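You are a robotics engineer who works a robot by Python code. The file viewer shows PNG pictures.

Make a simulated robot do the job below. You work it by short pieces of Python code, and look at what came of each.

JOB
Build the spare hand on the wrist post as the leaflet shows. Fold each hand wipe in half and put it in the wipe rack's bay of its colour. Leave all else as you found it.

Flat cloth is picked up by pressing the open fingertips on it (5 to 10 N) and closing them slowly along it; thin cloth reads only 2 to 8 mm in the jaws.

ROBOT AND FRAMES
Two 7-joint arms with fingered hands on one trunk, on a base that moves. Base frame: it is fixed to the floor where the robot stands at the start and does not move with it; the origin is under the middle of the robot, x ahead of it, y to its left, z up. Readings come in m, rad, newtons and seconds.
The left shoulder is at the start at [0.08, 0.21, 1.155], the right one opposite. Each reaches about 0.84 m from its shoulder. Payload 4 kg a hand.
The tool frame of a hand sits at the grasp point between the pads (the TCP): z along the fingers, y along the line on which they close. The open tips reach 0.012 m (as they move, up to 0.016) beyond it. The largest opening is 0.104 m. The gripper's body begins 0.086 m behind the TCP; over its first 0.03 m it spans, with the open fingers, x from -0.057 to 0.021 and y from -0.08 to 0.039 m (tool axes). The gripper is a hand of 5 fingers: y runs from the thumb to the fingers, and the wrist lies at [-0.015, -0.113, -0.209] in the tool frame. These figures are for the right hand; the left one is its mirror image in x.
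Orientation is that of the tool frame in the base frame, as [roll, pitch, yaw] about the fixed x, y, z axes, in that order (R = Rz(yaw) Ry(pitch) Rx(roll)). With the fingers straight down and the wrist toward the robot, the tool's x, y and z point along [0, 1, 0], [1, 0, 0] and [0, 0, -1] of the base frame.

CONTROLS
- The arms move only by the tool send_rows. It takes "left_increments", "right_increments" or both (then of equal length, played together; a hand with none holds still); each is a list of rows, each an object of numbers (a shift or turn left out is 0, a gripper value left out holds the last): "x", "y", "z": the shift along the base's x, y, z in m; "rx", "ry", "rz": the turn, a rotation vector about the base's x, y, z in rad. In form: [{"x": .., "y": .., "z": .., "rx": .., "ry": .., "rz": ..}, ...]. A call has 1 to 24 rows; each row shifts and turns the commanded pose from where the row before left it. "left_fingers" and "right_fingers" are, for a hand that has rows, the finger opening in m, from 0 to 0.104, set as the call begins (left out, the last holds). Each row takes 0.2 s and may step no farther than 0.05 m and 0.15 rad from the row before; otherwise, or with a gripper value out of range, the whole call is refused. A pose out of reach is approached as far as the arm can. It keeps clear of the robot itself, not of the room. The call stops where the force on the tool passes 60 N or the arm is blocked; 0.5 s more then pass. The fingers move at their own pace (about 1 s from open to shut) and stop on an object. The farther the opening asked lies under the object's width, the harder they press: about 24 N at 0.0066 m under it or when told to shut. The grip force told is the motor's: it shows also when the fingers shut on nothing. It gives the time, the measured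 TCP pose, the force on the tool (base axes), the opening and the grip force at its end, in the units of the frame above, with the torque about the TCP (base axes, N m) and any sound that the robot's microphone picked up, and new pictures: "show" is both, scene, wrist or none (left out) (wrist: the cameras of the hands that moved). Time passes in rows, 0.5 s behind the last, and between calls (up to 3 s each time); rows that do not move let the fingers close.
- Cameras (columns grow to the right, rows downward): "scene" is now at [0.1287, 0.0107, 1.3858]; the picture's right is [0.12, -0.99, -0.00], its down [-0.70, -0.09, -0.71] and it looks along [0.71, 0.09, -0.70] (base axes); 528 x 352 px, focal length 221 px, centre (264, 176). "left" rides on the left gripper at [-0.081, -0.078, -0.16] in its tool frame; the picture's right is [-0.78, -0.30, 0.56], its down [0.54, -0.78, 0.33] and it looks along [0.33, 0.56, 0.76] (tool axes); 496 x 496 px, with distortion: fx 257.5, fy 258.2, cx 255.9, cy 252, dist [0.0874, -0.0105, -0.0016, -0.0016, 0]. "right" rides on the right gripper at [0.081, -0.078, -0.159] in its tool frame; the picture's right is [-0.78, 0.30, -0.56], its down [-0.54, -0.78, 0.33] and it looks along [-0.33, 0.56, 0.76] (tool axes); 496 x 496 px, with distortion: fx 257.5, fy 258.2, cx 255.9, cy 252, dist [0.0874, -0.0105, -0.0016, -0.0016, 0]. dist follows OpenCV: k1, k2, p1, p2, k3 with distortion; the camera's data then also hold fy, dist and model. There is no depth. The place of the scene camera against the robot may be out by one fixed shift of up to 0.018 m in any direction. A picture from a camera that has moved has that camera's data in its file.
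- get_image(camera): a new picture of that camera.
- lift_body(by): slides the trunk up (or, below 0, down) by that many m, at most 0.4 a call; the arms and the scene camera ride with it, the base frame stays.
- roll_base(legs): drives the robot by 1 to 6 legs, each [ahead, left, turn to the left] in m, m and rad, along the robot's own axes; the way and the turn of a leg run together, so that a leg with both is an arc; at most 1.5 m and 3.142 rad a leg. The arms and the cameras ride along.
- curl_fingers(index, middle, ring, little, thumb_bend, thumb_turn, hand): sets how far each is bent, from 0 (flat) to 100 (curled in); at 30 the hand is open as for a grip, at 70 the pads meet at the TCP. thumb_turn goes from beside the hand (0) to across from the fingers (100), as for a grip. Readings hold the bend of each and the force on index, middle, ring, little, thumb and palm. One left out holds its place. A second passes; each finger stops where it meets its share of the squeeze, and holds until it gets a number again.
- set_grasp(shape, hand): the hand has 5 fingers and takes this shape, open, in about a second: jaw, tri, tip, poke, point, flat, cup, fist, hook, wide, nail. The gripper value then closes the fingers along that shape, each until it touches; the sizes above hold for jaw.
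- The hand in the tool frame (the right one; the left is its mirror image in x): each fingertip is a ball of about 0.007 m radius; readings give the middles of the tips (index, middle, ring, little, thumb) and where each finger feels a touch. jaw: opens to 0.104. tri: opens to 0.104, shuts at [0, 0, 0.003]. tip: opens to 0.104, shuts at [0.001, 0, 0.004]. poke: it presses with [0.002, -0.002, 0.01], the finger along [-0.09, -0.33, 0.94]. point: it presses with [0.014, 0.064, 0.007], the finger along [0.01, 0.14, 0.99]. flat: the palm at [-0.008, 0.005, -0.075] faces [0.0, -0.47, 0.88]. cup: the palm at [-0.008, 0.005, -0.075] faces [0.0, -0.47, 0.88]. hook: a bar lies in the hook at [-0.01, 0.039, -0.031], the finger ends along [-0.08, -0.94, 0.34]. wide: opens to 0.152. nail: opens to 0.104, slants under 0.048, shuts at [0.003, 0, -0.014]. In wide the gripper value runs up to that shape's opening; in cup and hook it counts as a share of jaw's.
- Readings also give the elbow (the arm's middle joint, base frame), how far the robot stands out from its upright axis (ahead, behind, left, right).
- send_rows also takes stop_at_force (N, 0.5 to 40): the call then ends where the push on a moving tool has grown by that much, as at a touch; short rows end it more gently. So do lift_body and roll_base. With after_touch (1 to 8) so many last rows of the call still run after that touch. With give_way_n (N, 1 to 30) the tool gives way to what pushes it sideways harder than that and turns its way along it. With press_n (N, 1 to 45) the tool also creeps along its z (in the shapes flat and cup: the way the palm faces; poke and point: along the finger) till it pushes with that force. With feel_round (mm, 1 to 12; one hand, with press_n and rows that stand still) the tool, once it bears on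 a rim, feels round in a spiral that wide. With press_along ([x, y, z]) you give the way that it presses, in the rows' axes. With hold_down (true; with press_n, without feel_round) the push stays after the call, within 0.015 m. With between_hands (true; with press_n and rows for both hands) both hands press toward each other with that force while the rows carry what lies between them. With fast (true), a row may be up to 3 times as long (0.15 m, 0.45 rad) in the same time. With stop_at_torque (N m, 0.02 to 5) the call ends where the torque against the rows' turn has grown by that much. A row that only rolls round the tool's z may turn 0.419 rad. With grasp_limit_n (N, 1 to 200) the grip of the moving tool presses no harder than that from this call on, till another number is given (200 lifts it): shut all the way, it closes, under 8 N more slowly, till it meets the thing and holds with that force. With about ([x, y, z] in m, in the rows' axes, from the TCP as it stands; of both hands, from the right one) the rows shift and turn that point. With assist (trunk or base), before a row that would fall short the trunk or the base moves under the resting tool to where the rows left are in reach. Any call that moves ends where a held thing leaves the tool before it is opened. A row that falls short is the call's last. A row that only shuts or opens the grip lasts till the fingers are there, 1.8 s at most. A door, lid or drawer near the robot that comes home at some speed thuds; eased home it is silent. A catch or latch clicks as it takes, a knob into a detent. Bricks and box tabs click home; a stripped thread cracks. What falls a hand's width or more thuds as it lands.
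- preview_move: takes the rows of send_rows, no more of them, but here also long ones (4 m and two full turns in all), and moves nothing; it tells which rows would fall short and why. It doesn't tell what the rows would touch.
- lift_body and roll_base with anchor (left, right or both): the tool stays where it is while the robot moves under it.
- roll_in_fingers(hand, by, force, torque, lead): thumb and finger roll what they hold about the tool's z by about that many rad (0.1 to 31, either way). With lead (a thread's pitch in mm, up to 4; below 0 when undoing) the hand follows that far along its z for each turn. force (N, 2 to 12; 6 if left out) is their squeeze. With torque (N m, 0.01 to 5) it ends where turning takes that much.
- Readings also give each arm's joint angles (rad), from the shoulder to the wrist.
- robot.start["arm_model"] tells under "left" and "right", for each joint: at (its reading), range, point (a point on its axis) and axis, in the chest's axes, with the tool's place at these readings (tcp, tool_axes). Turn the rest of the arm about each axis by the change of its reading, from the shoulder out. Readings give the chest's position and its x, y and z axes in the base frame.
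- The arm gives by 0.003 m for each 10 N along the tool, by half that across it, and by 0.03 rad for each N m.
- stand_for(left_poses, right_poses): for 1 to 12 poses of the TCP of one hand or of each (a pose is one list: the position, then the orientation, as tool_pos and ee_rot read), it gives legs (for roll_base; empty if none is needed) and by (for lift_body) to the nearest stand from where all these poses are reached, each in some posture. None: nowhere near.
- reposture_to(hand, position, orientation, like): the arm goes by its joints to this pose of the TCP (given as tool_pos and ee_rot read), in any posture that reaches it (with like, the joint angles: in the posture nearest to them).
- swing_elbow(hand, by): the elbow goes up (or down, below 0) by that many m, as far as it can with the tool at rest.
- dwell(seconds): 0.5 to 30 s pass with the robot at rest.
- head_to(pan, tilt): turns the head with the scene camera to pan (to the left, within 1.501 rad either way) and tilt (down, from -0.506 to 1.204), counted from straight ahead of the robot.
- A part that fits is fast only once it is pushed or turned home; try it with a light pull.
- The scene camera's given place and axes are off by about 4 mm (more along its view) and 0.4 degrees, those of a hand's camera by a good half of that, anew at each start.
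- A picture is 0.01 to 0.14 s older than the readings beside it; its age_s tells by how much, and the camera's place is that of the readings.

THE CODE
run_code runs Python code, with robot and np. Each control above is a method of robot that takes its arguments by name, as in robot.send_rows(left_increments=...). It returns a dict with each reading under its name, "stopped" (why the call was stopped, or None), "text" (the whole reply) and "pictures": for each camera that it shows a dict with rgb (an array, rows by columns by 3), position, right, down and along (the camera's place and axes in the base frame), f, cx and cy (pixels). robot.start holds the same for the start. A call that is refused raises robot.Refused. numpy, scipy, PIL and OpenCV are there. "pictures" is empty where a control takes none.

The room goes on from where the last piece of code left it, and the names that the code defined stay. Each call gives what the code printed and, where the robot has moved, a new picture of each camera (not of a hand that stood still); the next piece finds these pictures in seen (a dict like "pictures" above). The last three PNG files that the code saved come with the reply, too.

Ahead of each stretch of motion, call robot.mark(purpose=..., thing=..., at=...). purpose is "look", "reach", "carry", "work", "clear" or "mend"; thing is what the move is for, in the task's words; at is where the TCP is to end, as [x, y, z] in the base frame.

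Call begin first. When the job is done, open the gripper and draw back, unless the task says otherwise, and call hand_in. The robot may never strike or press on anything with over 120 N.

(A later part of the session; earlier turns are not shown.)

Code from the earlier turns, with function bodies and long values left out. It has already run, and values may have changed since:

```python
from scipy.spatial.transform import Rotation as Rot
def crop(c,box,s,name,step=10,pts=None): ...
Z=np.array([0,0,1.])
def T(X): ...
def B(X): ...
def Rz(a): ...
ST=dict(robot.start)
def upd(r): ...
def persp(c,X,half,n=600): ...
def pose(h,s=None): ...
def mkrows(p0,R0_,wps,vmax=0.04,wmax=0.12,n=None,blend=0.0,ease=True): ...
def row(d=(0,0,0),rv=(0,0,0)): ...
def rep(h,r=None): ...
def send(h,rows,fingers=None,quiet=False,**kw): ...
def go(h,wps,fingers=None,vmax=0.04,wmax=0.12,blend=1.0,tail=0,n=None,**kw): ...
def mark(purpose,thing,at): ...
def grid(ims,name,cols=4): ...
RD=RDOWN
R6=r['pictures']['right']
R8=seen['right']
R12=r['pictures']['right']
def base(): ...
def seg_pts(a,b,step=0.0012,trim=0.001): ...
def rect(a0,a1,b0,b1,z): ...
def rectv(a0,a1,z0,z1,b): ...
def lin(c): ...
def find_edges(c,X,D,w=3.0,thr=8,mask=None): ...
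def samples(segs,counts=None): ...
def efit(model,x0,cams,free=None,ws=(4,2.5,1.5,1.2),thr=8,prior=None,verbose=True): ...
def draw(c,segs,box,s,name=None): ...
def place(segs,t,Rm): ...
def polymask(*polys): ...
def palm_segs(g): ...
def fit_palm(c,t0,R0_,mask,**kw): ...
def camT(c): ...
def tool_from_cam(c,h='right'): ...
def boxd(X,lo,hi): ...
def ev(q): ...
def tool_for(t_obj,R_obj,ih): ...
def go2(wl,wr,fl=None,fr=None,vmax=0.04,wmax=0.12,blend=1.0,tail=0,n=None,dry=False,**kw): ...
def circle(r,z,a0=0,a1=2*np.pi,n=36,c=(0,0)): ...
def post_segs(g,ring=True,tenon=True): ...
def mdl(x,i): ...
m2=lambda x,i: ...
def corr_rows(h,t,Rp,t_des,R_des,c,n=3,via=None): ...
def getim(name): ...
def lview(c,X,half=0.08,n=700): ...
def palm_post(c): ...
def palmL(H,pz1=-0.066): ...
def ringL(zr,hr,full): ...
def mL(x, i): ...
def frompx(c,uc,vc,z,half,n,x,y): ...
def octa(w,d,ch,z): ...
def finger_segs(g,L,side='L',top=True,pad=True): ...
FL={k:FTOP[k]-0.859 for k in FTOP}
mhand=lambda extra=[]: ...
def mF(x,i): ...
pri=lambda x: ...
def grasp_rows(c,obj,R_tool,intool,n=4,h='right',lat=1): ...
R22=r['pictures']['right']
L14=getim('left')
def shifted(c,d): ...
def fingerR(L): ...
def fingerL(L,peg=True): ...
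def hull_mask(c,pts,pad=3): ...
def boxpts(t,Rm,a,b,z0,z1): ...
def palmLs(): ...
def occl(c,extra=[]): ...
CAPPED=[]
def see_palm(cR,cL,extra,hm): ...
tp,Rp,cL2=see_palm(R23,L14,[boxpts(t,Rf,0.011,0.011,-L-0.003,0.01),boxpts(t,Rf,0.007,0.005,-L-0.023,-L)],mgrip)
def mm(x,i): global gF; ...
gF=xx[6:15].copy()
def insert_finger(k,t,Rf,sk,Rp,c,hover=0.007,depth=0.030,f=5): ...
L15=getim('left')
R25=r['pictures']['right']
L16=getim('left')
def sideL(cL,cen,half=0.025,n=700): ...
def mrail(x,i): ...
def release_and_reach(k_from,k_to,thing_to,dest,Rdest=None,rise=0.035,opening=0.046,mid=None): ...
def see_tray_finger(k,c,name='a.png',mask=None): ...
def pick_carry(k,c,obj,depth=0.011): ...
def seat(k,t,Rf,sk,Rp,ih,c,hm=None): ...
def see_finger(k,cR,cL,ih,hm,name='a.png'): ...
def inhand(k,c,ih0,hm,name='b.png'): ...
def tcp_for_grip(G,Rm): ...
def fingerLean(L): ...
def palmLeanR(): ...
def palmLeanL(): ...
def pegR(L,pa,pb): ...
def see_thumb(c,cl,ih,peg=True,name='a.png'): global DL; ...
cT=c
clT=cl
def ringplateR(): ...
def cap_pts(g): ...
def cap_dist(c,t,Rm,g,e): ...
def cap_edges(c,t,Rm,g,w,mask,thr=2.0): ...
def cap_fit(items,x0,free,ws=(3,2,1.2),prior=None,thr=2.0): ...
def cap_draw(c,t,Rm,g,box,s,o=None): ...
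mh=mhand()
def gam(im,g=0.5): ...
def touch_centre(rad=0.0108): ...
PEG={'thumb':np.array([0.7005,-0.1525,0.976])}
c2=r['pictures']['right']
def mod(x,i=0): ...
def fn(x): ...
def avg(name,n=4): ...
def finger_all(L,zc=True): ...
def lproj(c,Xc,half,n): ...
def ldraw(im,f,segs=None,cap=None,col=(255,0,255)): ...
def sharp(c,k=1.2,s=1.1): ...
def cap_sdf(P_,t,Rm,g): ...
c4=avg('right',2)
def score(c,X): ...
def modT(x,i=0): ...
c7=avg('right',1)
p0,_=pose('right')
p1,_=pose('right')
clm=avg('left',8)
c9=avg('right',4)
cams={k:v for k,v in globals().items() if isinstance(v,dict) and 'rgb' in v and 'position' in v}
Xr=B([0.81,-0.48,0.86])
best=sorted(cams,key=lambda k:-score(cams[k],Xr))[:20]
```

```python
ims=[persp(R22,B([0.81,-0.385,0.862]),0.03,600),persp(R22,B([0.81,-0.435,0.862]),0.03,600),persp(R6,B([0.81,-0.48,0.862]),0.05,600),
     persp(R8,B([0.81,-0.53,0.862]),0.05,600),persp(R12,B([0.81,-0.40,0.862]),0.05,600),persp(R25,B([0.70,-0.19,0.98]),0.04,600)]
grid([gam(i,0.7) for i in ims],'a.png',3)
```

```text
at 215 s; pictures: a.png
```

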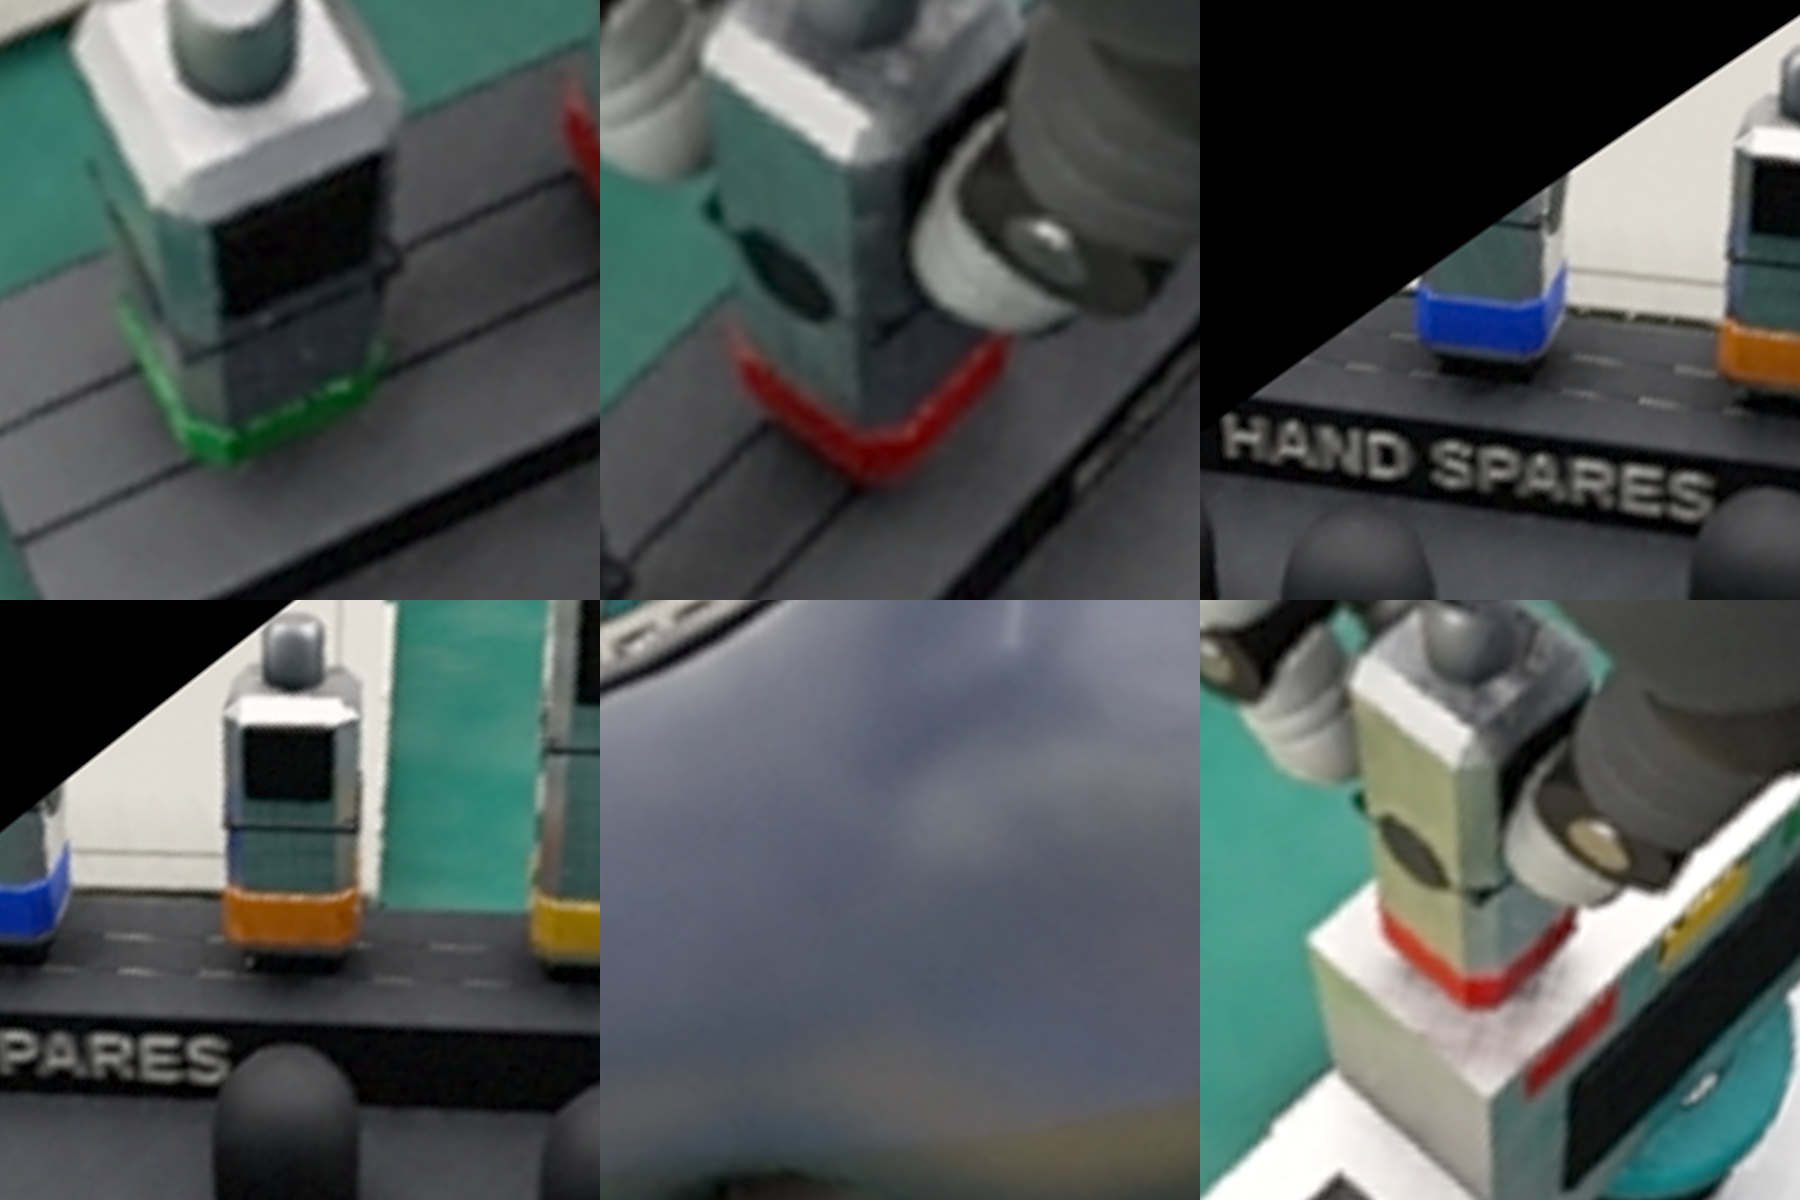

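```python
def pray(c,Xc,half,n,px):
    p=np.array(c['position']);X=B(Xc);d=X-p;d/=np.linalg.norm(d);rr=np.cross(d,Z);rr/=np.linalg.norm(rr);dn=np.cross(d,rr)
    Q=X+rr*(px[0]/n*2-1)*half+dn*(px[1]/n*2-1)*half
    return T(p),T(Q)-T(p)
def pz(c,Xc,half,n,px,z):
    o,d=pray(c,Xc,half,n,px);return o+d*(z-o[2])/d[2]
Xc=[0.70,-0.153,0.935]
for zb in (0.925,0.93,0.935):
    C=np.array([pz(c9,Xc,0.035,800,(x-800,y),zb) for x,y in((993,330),(1015,627),(1393,578),(1338,298))]);print(zb,C[:,:2].round(4).tolist())
    ctr=C.mean(0);e=(C[1]+C[2]-C[0]-C[3]);e/=np.linalg.norm(e)
    for px in((1087,522),(1262,503)):
        o,d=pray(c9,Xc,0.035,800,(px[0]-800,px[1]));k=(0.0109-(o-ctr)@e)/(d@e);print('  band',o+k*d,'h',(o+k*d)[2]-zb)
Xc=[0.70,-0.24,0.98]
grid([gam(persp(c,B([0.70,-0.26,0.98]),0.035,800),0.8) for c in (c9,c2,c7,c4)],'a.png',2)
print(FL,gF)
```

```text
0.925 [[0.7195, -0.1357], [0.6849, -0.1351], [0.6861, -0.1683], [0.7196, -0.1687]]
  band [ 0.6917 -0.1421  0.9299] h 0.004861403566883027
  band [ 0.6915 -0.1574  0.9304] h 0.00544084228870112
0.93 [[0.715, -0.1357], [0.6813, -0.1351], [0.6825, -0.1674], [0.715, -0.1678]]
  band [ 0.6877 -0.1419  0.9351] h 0.005098850660124055
  band [ 0.6874 -0.1567  0.9357] h 0.005662046594278158
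0.935 [[0.7104, -0.1356], [0.6776, -0.135], [0.6788, -0.1665], [0.7105, -0.1669]]
  band [ 0.6836 -0.1417  0.9403] h 0.005336297753365082
  band [ 0.6834 -0.1561  0.9409] h 0.005883250899855197
{'green': np.float64(0.05871134079052812), 'red': np.float64(0.05813146655185545), 'blue': np.float64(0.04492721104029033), 'orange': np.float64(0.04122728962240033), 'yellow': np.float64(0.0672923409492863)} [0.0104 0.0107 0.0029 0.0047 0.0073 0.001  0.0053 0.01   0.0041]
at 215 s; pictures: a.png
```

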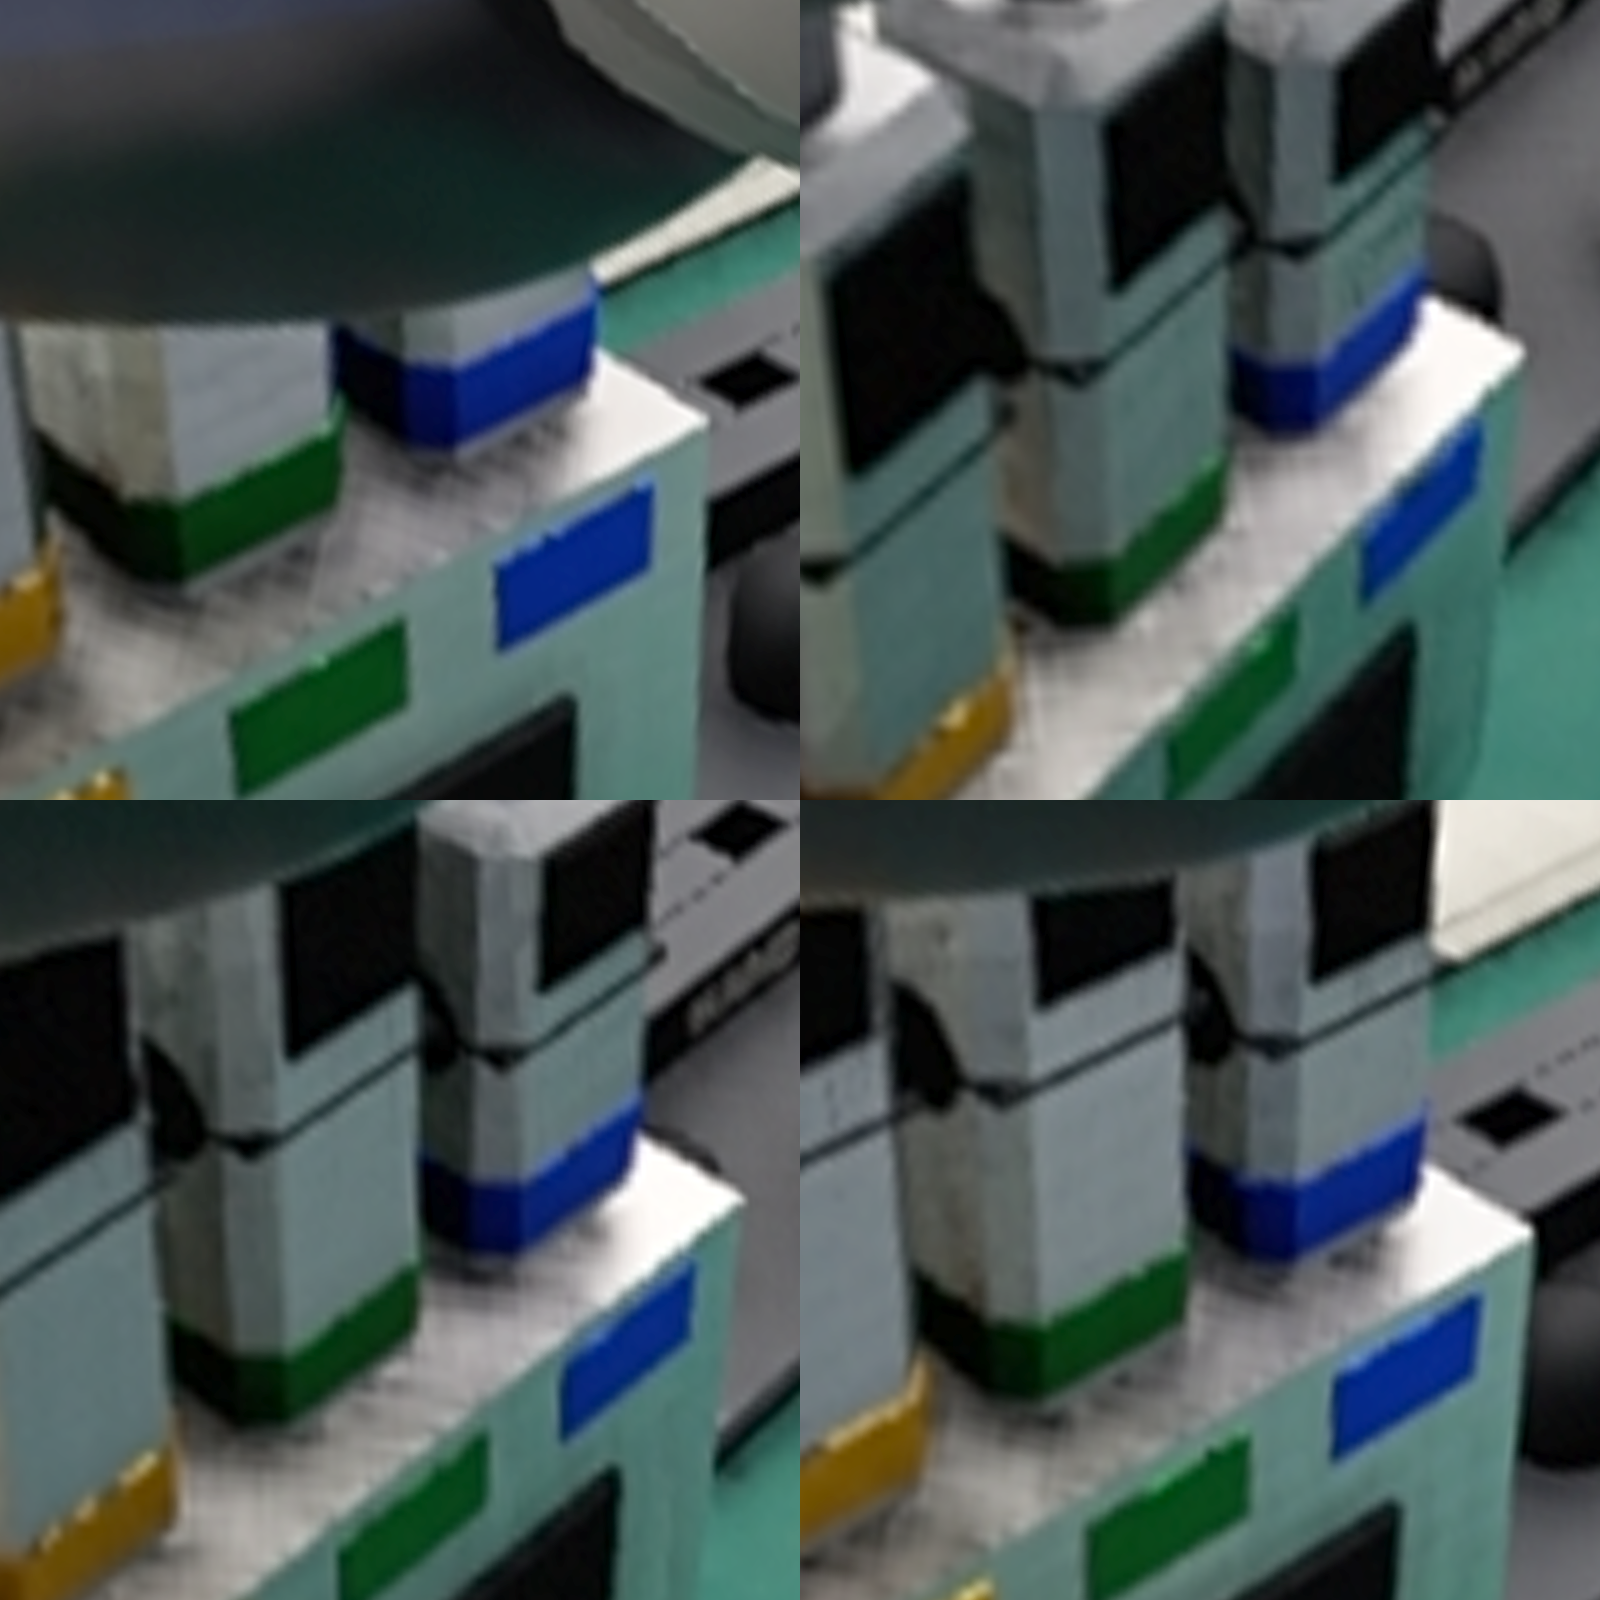

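```python
ims=[lview(L14,[0.70,-0.187,1.01],0.05,600),lview(cL2,[0.70,-0.187,1.01],0.05,600),lview(L15,[0.70,-0.187,1.0],0.05,600),lview(L16,[0.70,-0.187,1.0],0.05,600),lview(clT,[0.70,-0.153,0.96],0.05,600),persp(cT,B([0.70,-0.153,0.96]),0.05,600)]
grid([gam(i,0.8) for i in ims],'a.png',3)
grid([gam(persp(R8,B([0.81,-0.53,0.86]),0.02,800),0.55),gam(persp(R6,B([0.81,-0.48,0.86]),0.02,800),0.55)],'b.png',2)
```

```text
at 215 s; pictures: a.png, b.png
```

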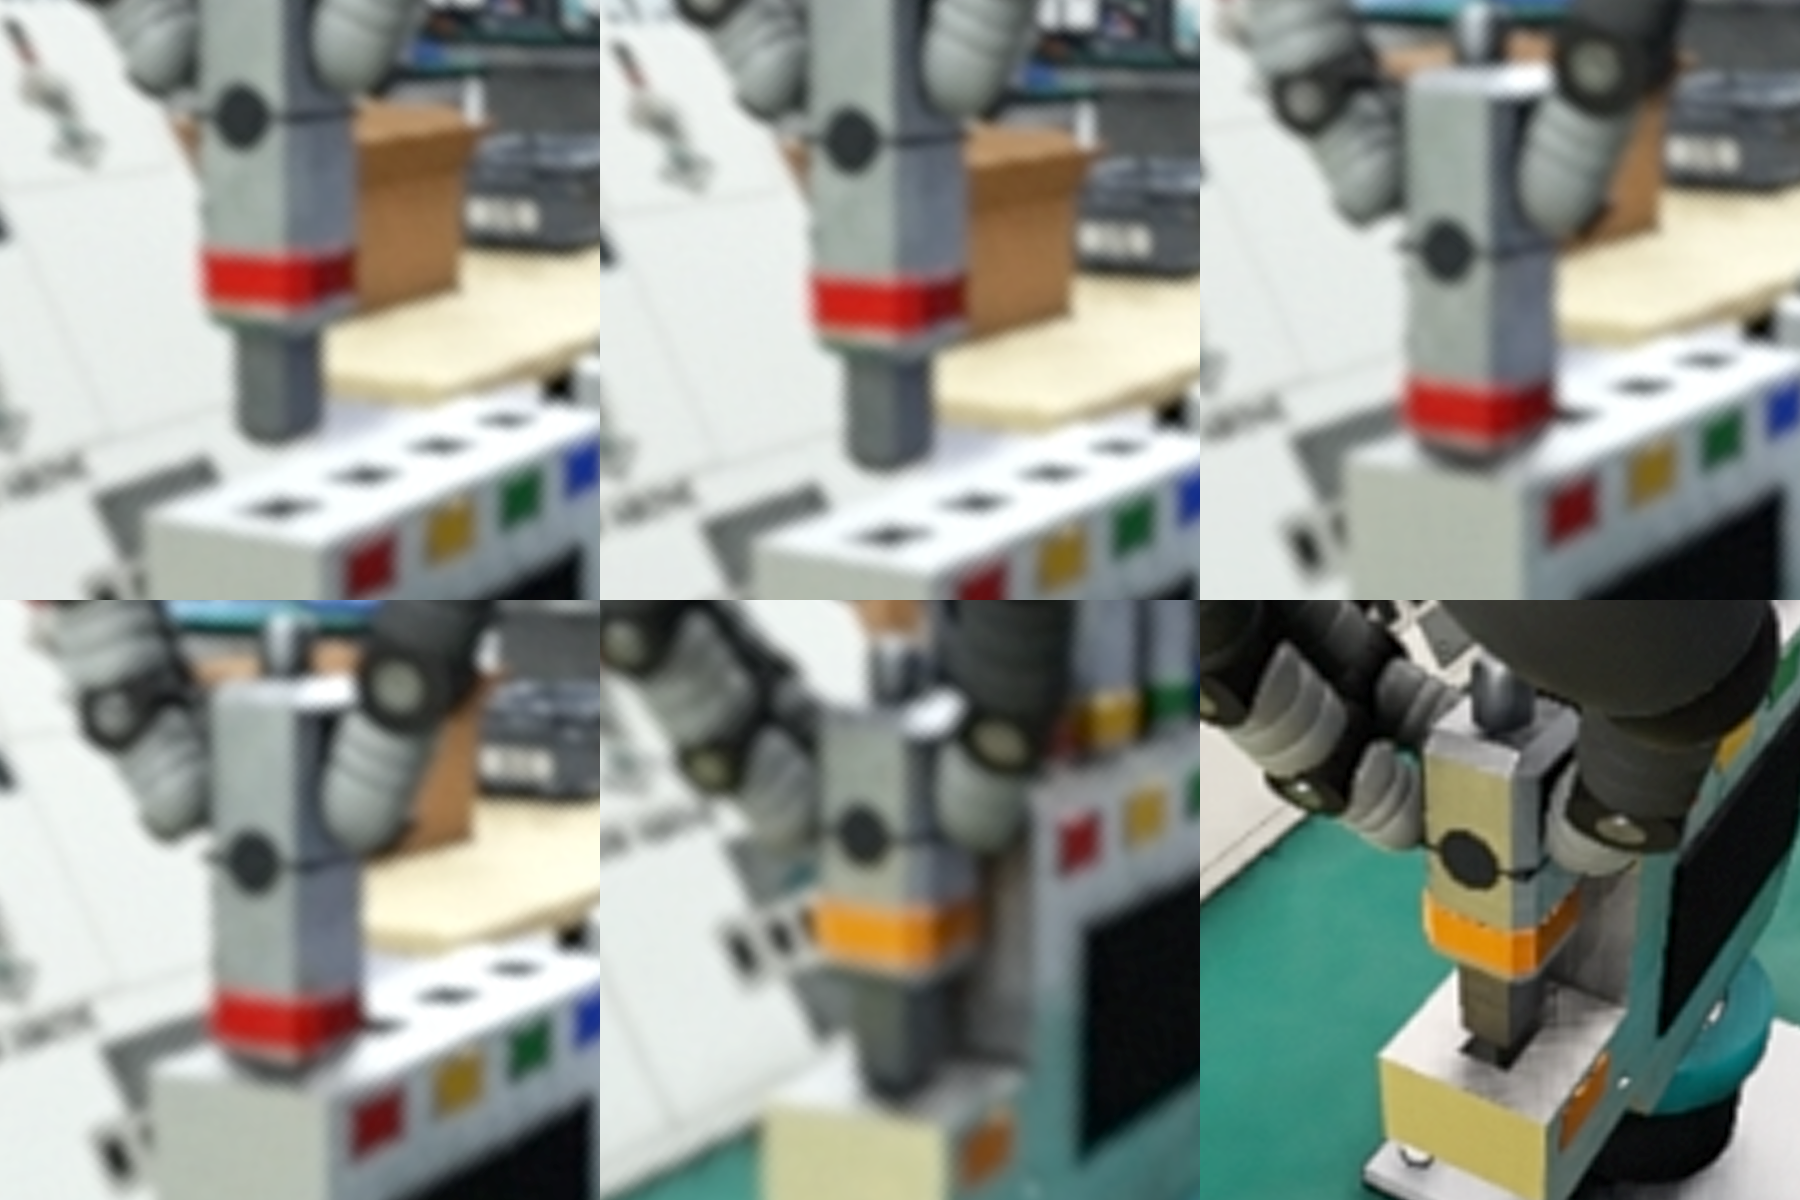

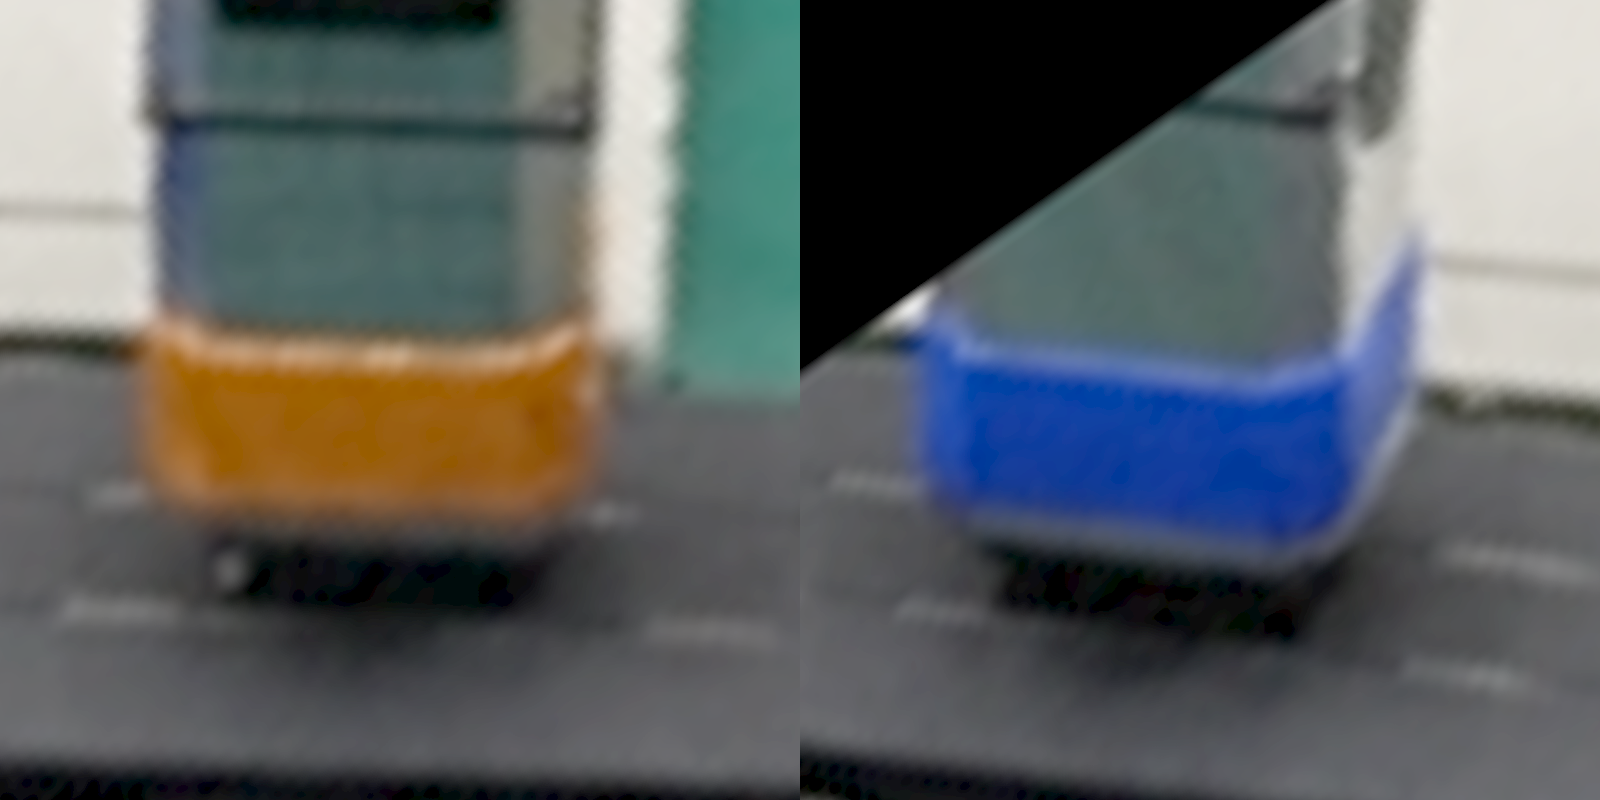

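```python
p0,R0_=pose('right')
mark('clear','fingertip cap',[p0[0],p0[1],1.095])
r=send('right',[row((-0.0015,0,0.0055))],quiet=True)
rep('right')
r=upd(robot.curl_fingers(index=44,middle=43,thumb_bend=56,hand='right')); rep('right',r)
print(ST['right_bend'],ST['right_fingertips'])
p0,R0_=pose('right')
r=go('right',[(p0+[0,0,0.04],R0_),([0.695,-0.16,1.10],Rz(0.35)@RD)],blend=0.5,show='wrist')
CAPPED.append('orange')
c10=r['pictures']['right'];clm=avg('left',4)
grid([gam(lview(clm,[0.70,-0.18,1.0],0.075,900),0.7),gam(persp(c10,B([0.70,-0.19,1.01]),0.07,900),0.7)],'a.png',2)
```

```text
right p [ 0.6855 -0.1544  0.9822] rot [ 0.0756 -0.2605  0.4494] F [-0.1  1.8  7.6] M [-0.02 -0.2   0.04] w 0.0057 g 22.9 ff [10.0, 14.3, 0.0, 0.1, 20.9, 0.1] q [-0.003, 0.463, -0.826, 1.433, -0.056, -0.909, 0.518]
right p [ 0.6852 -0.1553  0.9772] rot [ 0.0755 -0.2471  0.4484] F [-0.6  0.3  0.4] M [-0.   -0.01 -0.01] w 0.0528 g 0.1 ff [0.1, 0.0, 0.1, 0.1, 0.0, 0.2] q [-0.003, 0.461, -0.826, 1.424, -0.052, -0.913, 0.518]
[44.0, 43.0, 10.0, 9.0, 58.0, 100.0] [[0.0061, 0.0412, 0.0038], [-0.0101, 0.0417, 0.0042], [-0.0305, 0.0858, -0.0128], [-0.0493, 0.0708, -0.0308], [-0.0007, -0.0271, 0.0034]]
right p [ 0.6959 -0.1585  1.101 ] rot [-0.0013  0.0014  0.3492] F [-0.  -0.3  0.1] M [-0.01  0.01  0.  ] w 0.0524 g 0.0 ff [0.1, 0.0, 0.0, 0.0, 0.0, 0.0] q [-0.168, 0.874, -0.668, 1.393, 0.218, -1.518, 0.529]
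  >> right joints allow a turn about the tool's z of: [1.745, -1.92]
at 219 s; pictures: scene, right, a.png
```

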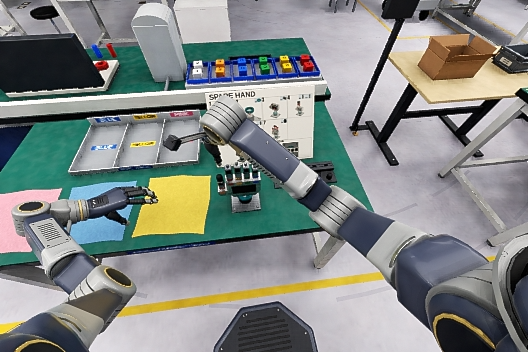

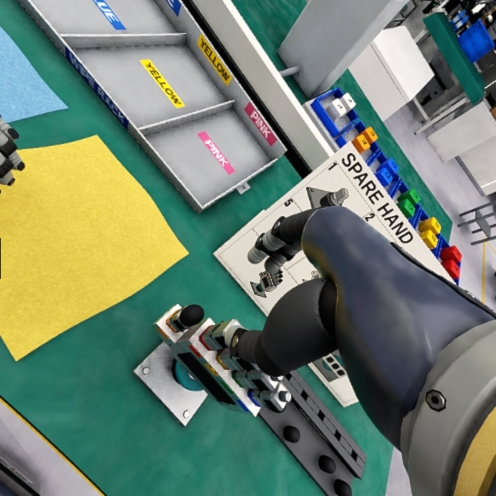

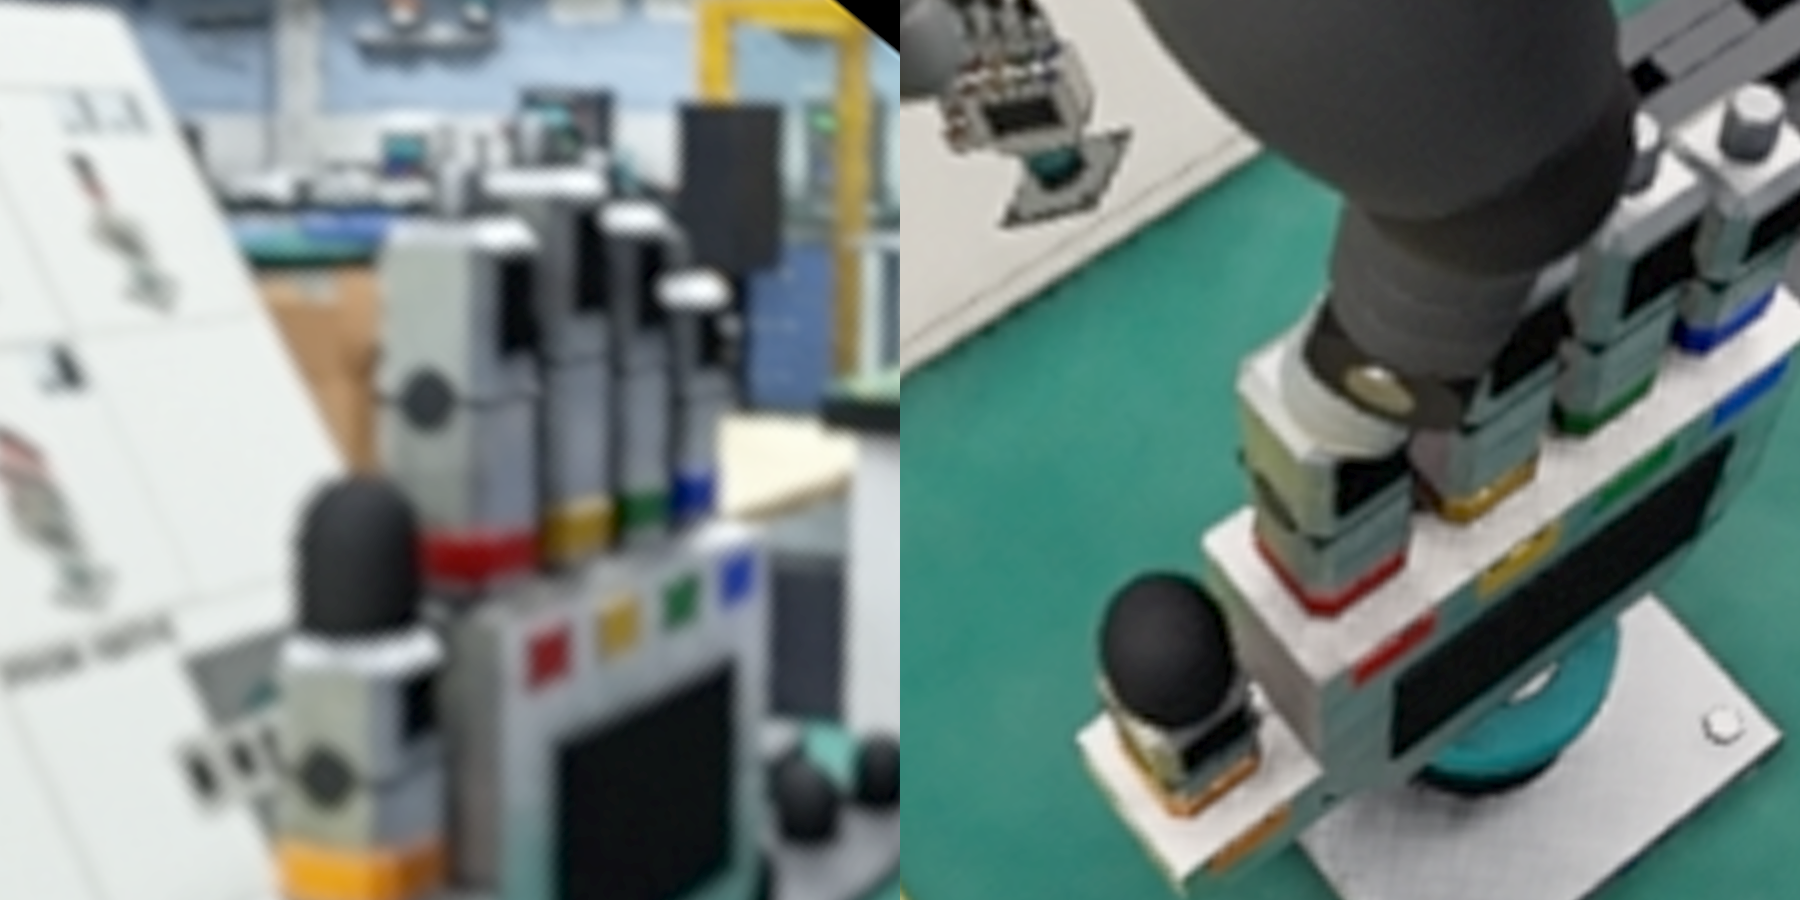

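```python
CP=np.array([(0.7612,-0.3917),(0.7472,-0.4403),(0.7434,-0.4771),(0.7605,-0.5308),(0.7536,-0.5783)])
ZG=0.854;IN=np.array([-0.0025,0.001,0.0])
def cap_tcp(i,Rt): q=np.r_[CP[i],ZG]-Rt@IN;return q
pg=cap_tcp(1,RD)
mark('reach','fingertip cap',pg)
p0,R0_=pose('right')
rows=mkrows(p0,R0_,[([0.715,-0.33,1.105],Rz(0.15)@RD),(pg+[0,0,0.09],RD),(pg+[0,0,0.03],RD)],blend=0.8)
r=send('right',rows,fingers=0.030,grasp_limit_n=22,show='wrist')
print(ST['right_shape'],ST['right_fingertips'])
c=r['pictures']['right'];p,Rm=tool_from_cam(c)
x=cap_fit([(c,mh,fn)],[*CP[1],0.838,0,0],[0,1],ws=(5,3,2,1.2));print(x,p,Rm.T@(x[:3]-p))
x0_=cap_fit([(c,mh,fn)],[*CP[0],0.838,0,0],[0,1],ws=(5,3,2,1.2));print(x0_)
bx=(160,200,300,350)
o=cap_draw(c,*fn(x),bx,6,gam(crop(c,bx,6,None,0),0.6));grid([o],'a.png',1)
```

```text
right p [ 0.7438 -0.4375  0.8855] rot [-0.     -0.0026 -0.0008] F [ 0.3 -0.8 -0.5] M [-0.02  0.02  0.01] w 0.0298 g 0.1 ff [0.1, 0.1, 0.1, 0.1, 0.0, 0.1] q [0.403, 0.424, -0.588, 1.204, 0.103, -0.927, 0.213]
  >> right joints allow a turn about the tool's z of: [1.745, -1.571]
tri [[0.0096, 0.0227, 0.0039], [-0.0096, 0.0217, 0.004], [-0.0249, -0.0074, -0.0551], [-0.0371, -0.0088, -0.0604], [-0.0002, -0.0228, 0.003]]
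n 71 med 0.19
[ 0.7481 -0.4401  0.838   0.      0.    ] [ 0.7444 -0.4378  0.8859] [-0.0023  0.0037  0.0479]
n 78 med 0.19
[ 0.7618 -0.3912  0.838   0.      0.    ]
at 222 s; pictures: scene, right, a.png
```

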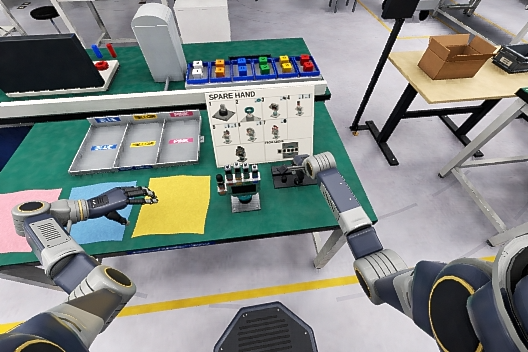

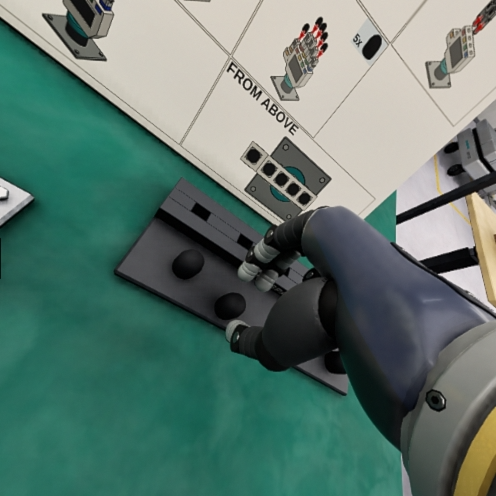

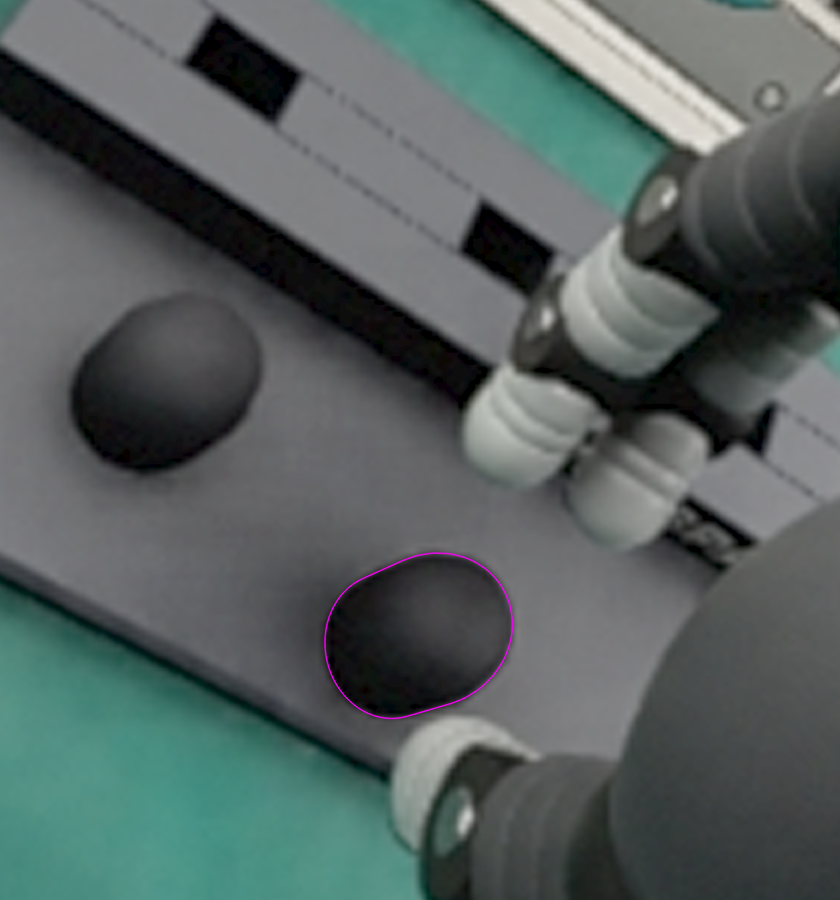

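```python
IN=np.array([0.0,0.0015,0.016])
CP[0]=x0_[:2]
def pick_cap(c,xy,Rt,thing='fingertip cap'):
    p,Rm=tool_from_cam(c);pd=np.r_[xy,0.838]-Rt@IN
    dz=p[2]-pd[2]
    rows=mkrows(p,Rm,[([pd[0],pd[1],p[2]-0.3*dz],Rt)],n=1,ease=False)+[row((0,0,-dz*k)) for k in (0.36,0.22,0.12)]
    r=send('right',rows)
    r=send('right',[row()],fingers=0.0)
    print(ST['right_fingertips'],ST.get('right_touch'))
    return r
r=pick_cap(c,x[:2],RD)
c=getim('right');grid([gam(crop(c,(200,240,310,340),8,None,0),0.55)],'a.png',1)
```

```text
right p [ 0.7468 -0.4404  0.8522] rot [-0.     -0.0016 -0.0008] F [ 0.   0.1 -0.8] M [-0.05 -0.04  0.01] w 0.0298 g 0.1 ff [0.0, 0.2, 0.1, 0.1, 0.0, 0.1] q [0.407, 0.438, -0.625, 1.086, 0.113, -0.813, 0.23]
  >> right joints allow a turn about the tool's z of: [1.571, -1.396]
right p [ 0.7468 -0.4405  0.8522] rot [-0.     -0.0016 -0.0008] F [ 0.1 -0.   0.1] M [0.01 0.01 0.01] w 0.015 g 21.9 ff [5.7, 4.2, 0.0, 0.0, 9.9, 0.0] q [0.407, 0.438, -0.625, 1.086, 0.113, -0.815, 0.23]
  >> right_touch: [[0.0071, 0.0101, 0.0036], [-0.0064, 0.0101, 0.0025], -, -, [0.0005, -0.009, 0.003]]
  >> right joints allow a turn about the tool's z of: [1.571, -1.396]
[[0.0091, 0.0141, 0.0043], [-0.0094, 0.0151, 0.0033], [-0.0248, -0.0064, -0.0559], [-0.0372, -0.0081, -0.0631], [0.0002, -0.0141, 0.0027]] [[0.0071, 0.0101, 0.0036], [-0.0064, 0.0101, 0.0025], None, None, [0.0005, -0.009, 0.003]]
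at 225 s; pictures: scene, right, a.png
```

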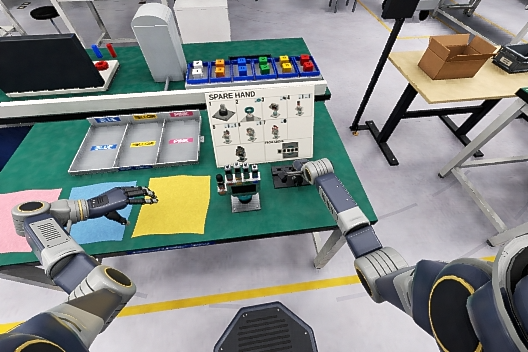

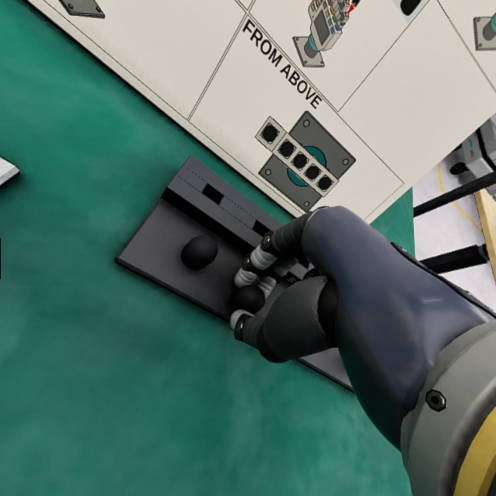

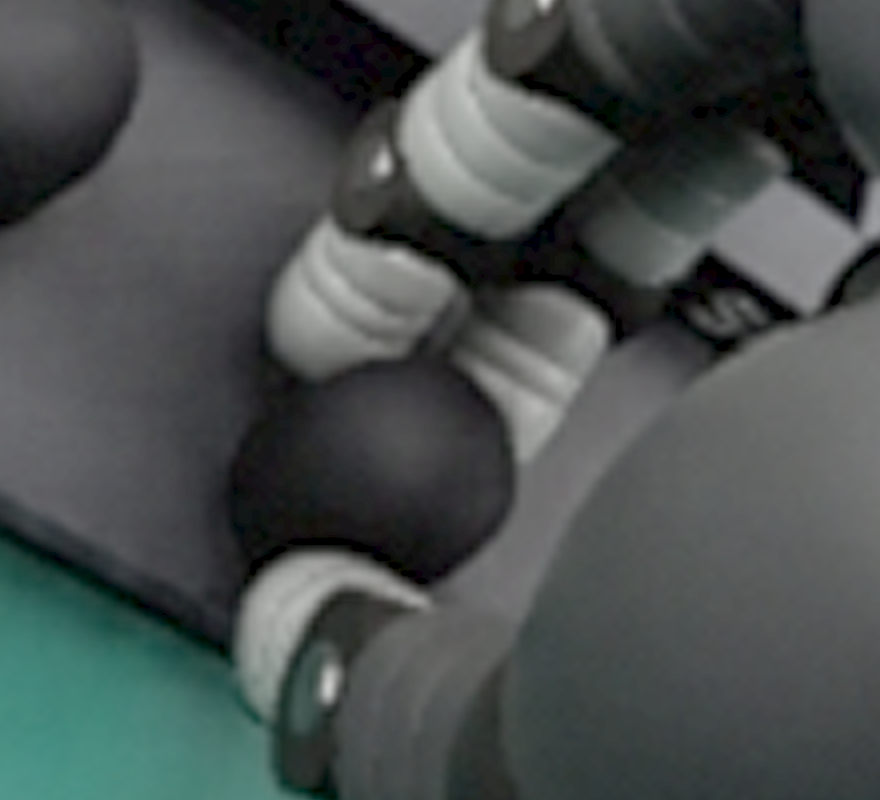

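```python
PEG.update(red=np.array([0.7015,-0.187,1.037]),yellow=np.array([0.701,-0.2145,1.046]),green=np.array([0.7015,-0.243,1.0385]),blue=np.array([0.7015,-0.2705,1.025]))
R10_=Rz(0.1)@RD
def carry_cap(k,Rt=R10_,zp=1.10,zc=0.0145,gap=0.019):
    cc=touch_centre();it=np.array([cc[0],cc[1],zc]);ph=PEG[k]+[0,0,gap]-Rt@it
    mark('carry','fingertip cap',PEG[k]-Rt@it)
    p0,R0_=pose('right');mid=Rot.from_rotvec(Rot.from_matrix(R0_@Rt.T).as_rotvec()*0.5).as_matrix()@Rt
    w=[(p0+[0,0,0.035],R0_),([0.5*(p0[0]+ph[0]),0.5*(p0[1]-0.335),0.5*(p0[2]+zp)+0.03],mid),([ph[0]+0.003,-0.325,zp],Rt),([ph[0],ph[1],max(zp-0.003,ph[2]+0.012)],Rt),(ph,Rt)]
    rows=mkrows(p0,R0_,w,blend=0.6)
    last=rows[-1];rows=rows+[row()]
    r=send('right',rows,show='wrist');print(ph,ST['right_fingertips'],ST.get('right_touch'))
    return r['pictures']['right']
c=carry_cap('red');clm=avg('left',4)
X=PEG['red']+[0,0,0.012]
grid([gam(lview(clm,X,0.04,900),0.7),gam(persp(c,B(X),0.04,900),0.6)],'a.png',2)
```

```text
right p [ 0.7001 -0.1847  1.0676] rot [ 0.002  -0.0005  0.0962] F [-0.   0.5 -0.2] M [ 0.01 -0.03  0.  ] w 0.0132 g 21.7 ff [11.9, 10.6, 0.0, 0.0, 20.3, 0.0] q [-0.155, 0.798, -0.693, 1.395, 0.056, -1.539, 0.752]
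  >> right_touch: [[0.0063, 0.0114, 0.0042], [-0.0072, 0.0106, 0.003], -, -, [0.0003, -0.0079, 0.0037]]
  >> right joints allow a turn about the tool's z of: [1.571, -2.269]
[ 0.6998 -0.1875  1.0705] [[0.0086, 0.0142, 0.0039], [-0.01, 0.0153, 0.0033], [-0.0252, -0.0058, -0.066], [-0.0371, -0.0058, -0.0701], [-0.001, -0.0128, 0.0019]] [[0.0063, 0.0114, 0.0042], [-0.0072, 0.0106, 0.003], None, None, [0.0003, -0.0079, 0.0037]]
at 228 s; pictures: scene, right, a.png
```

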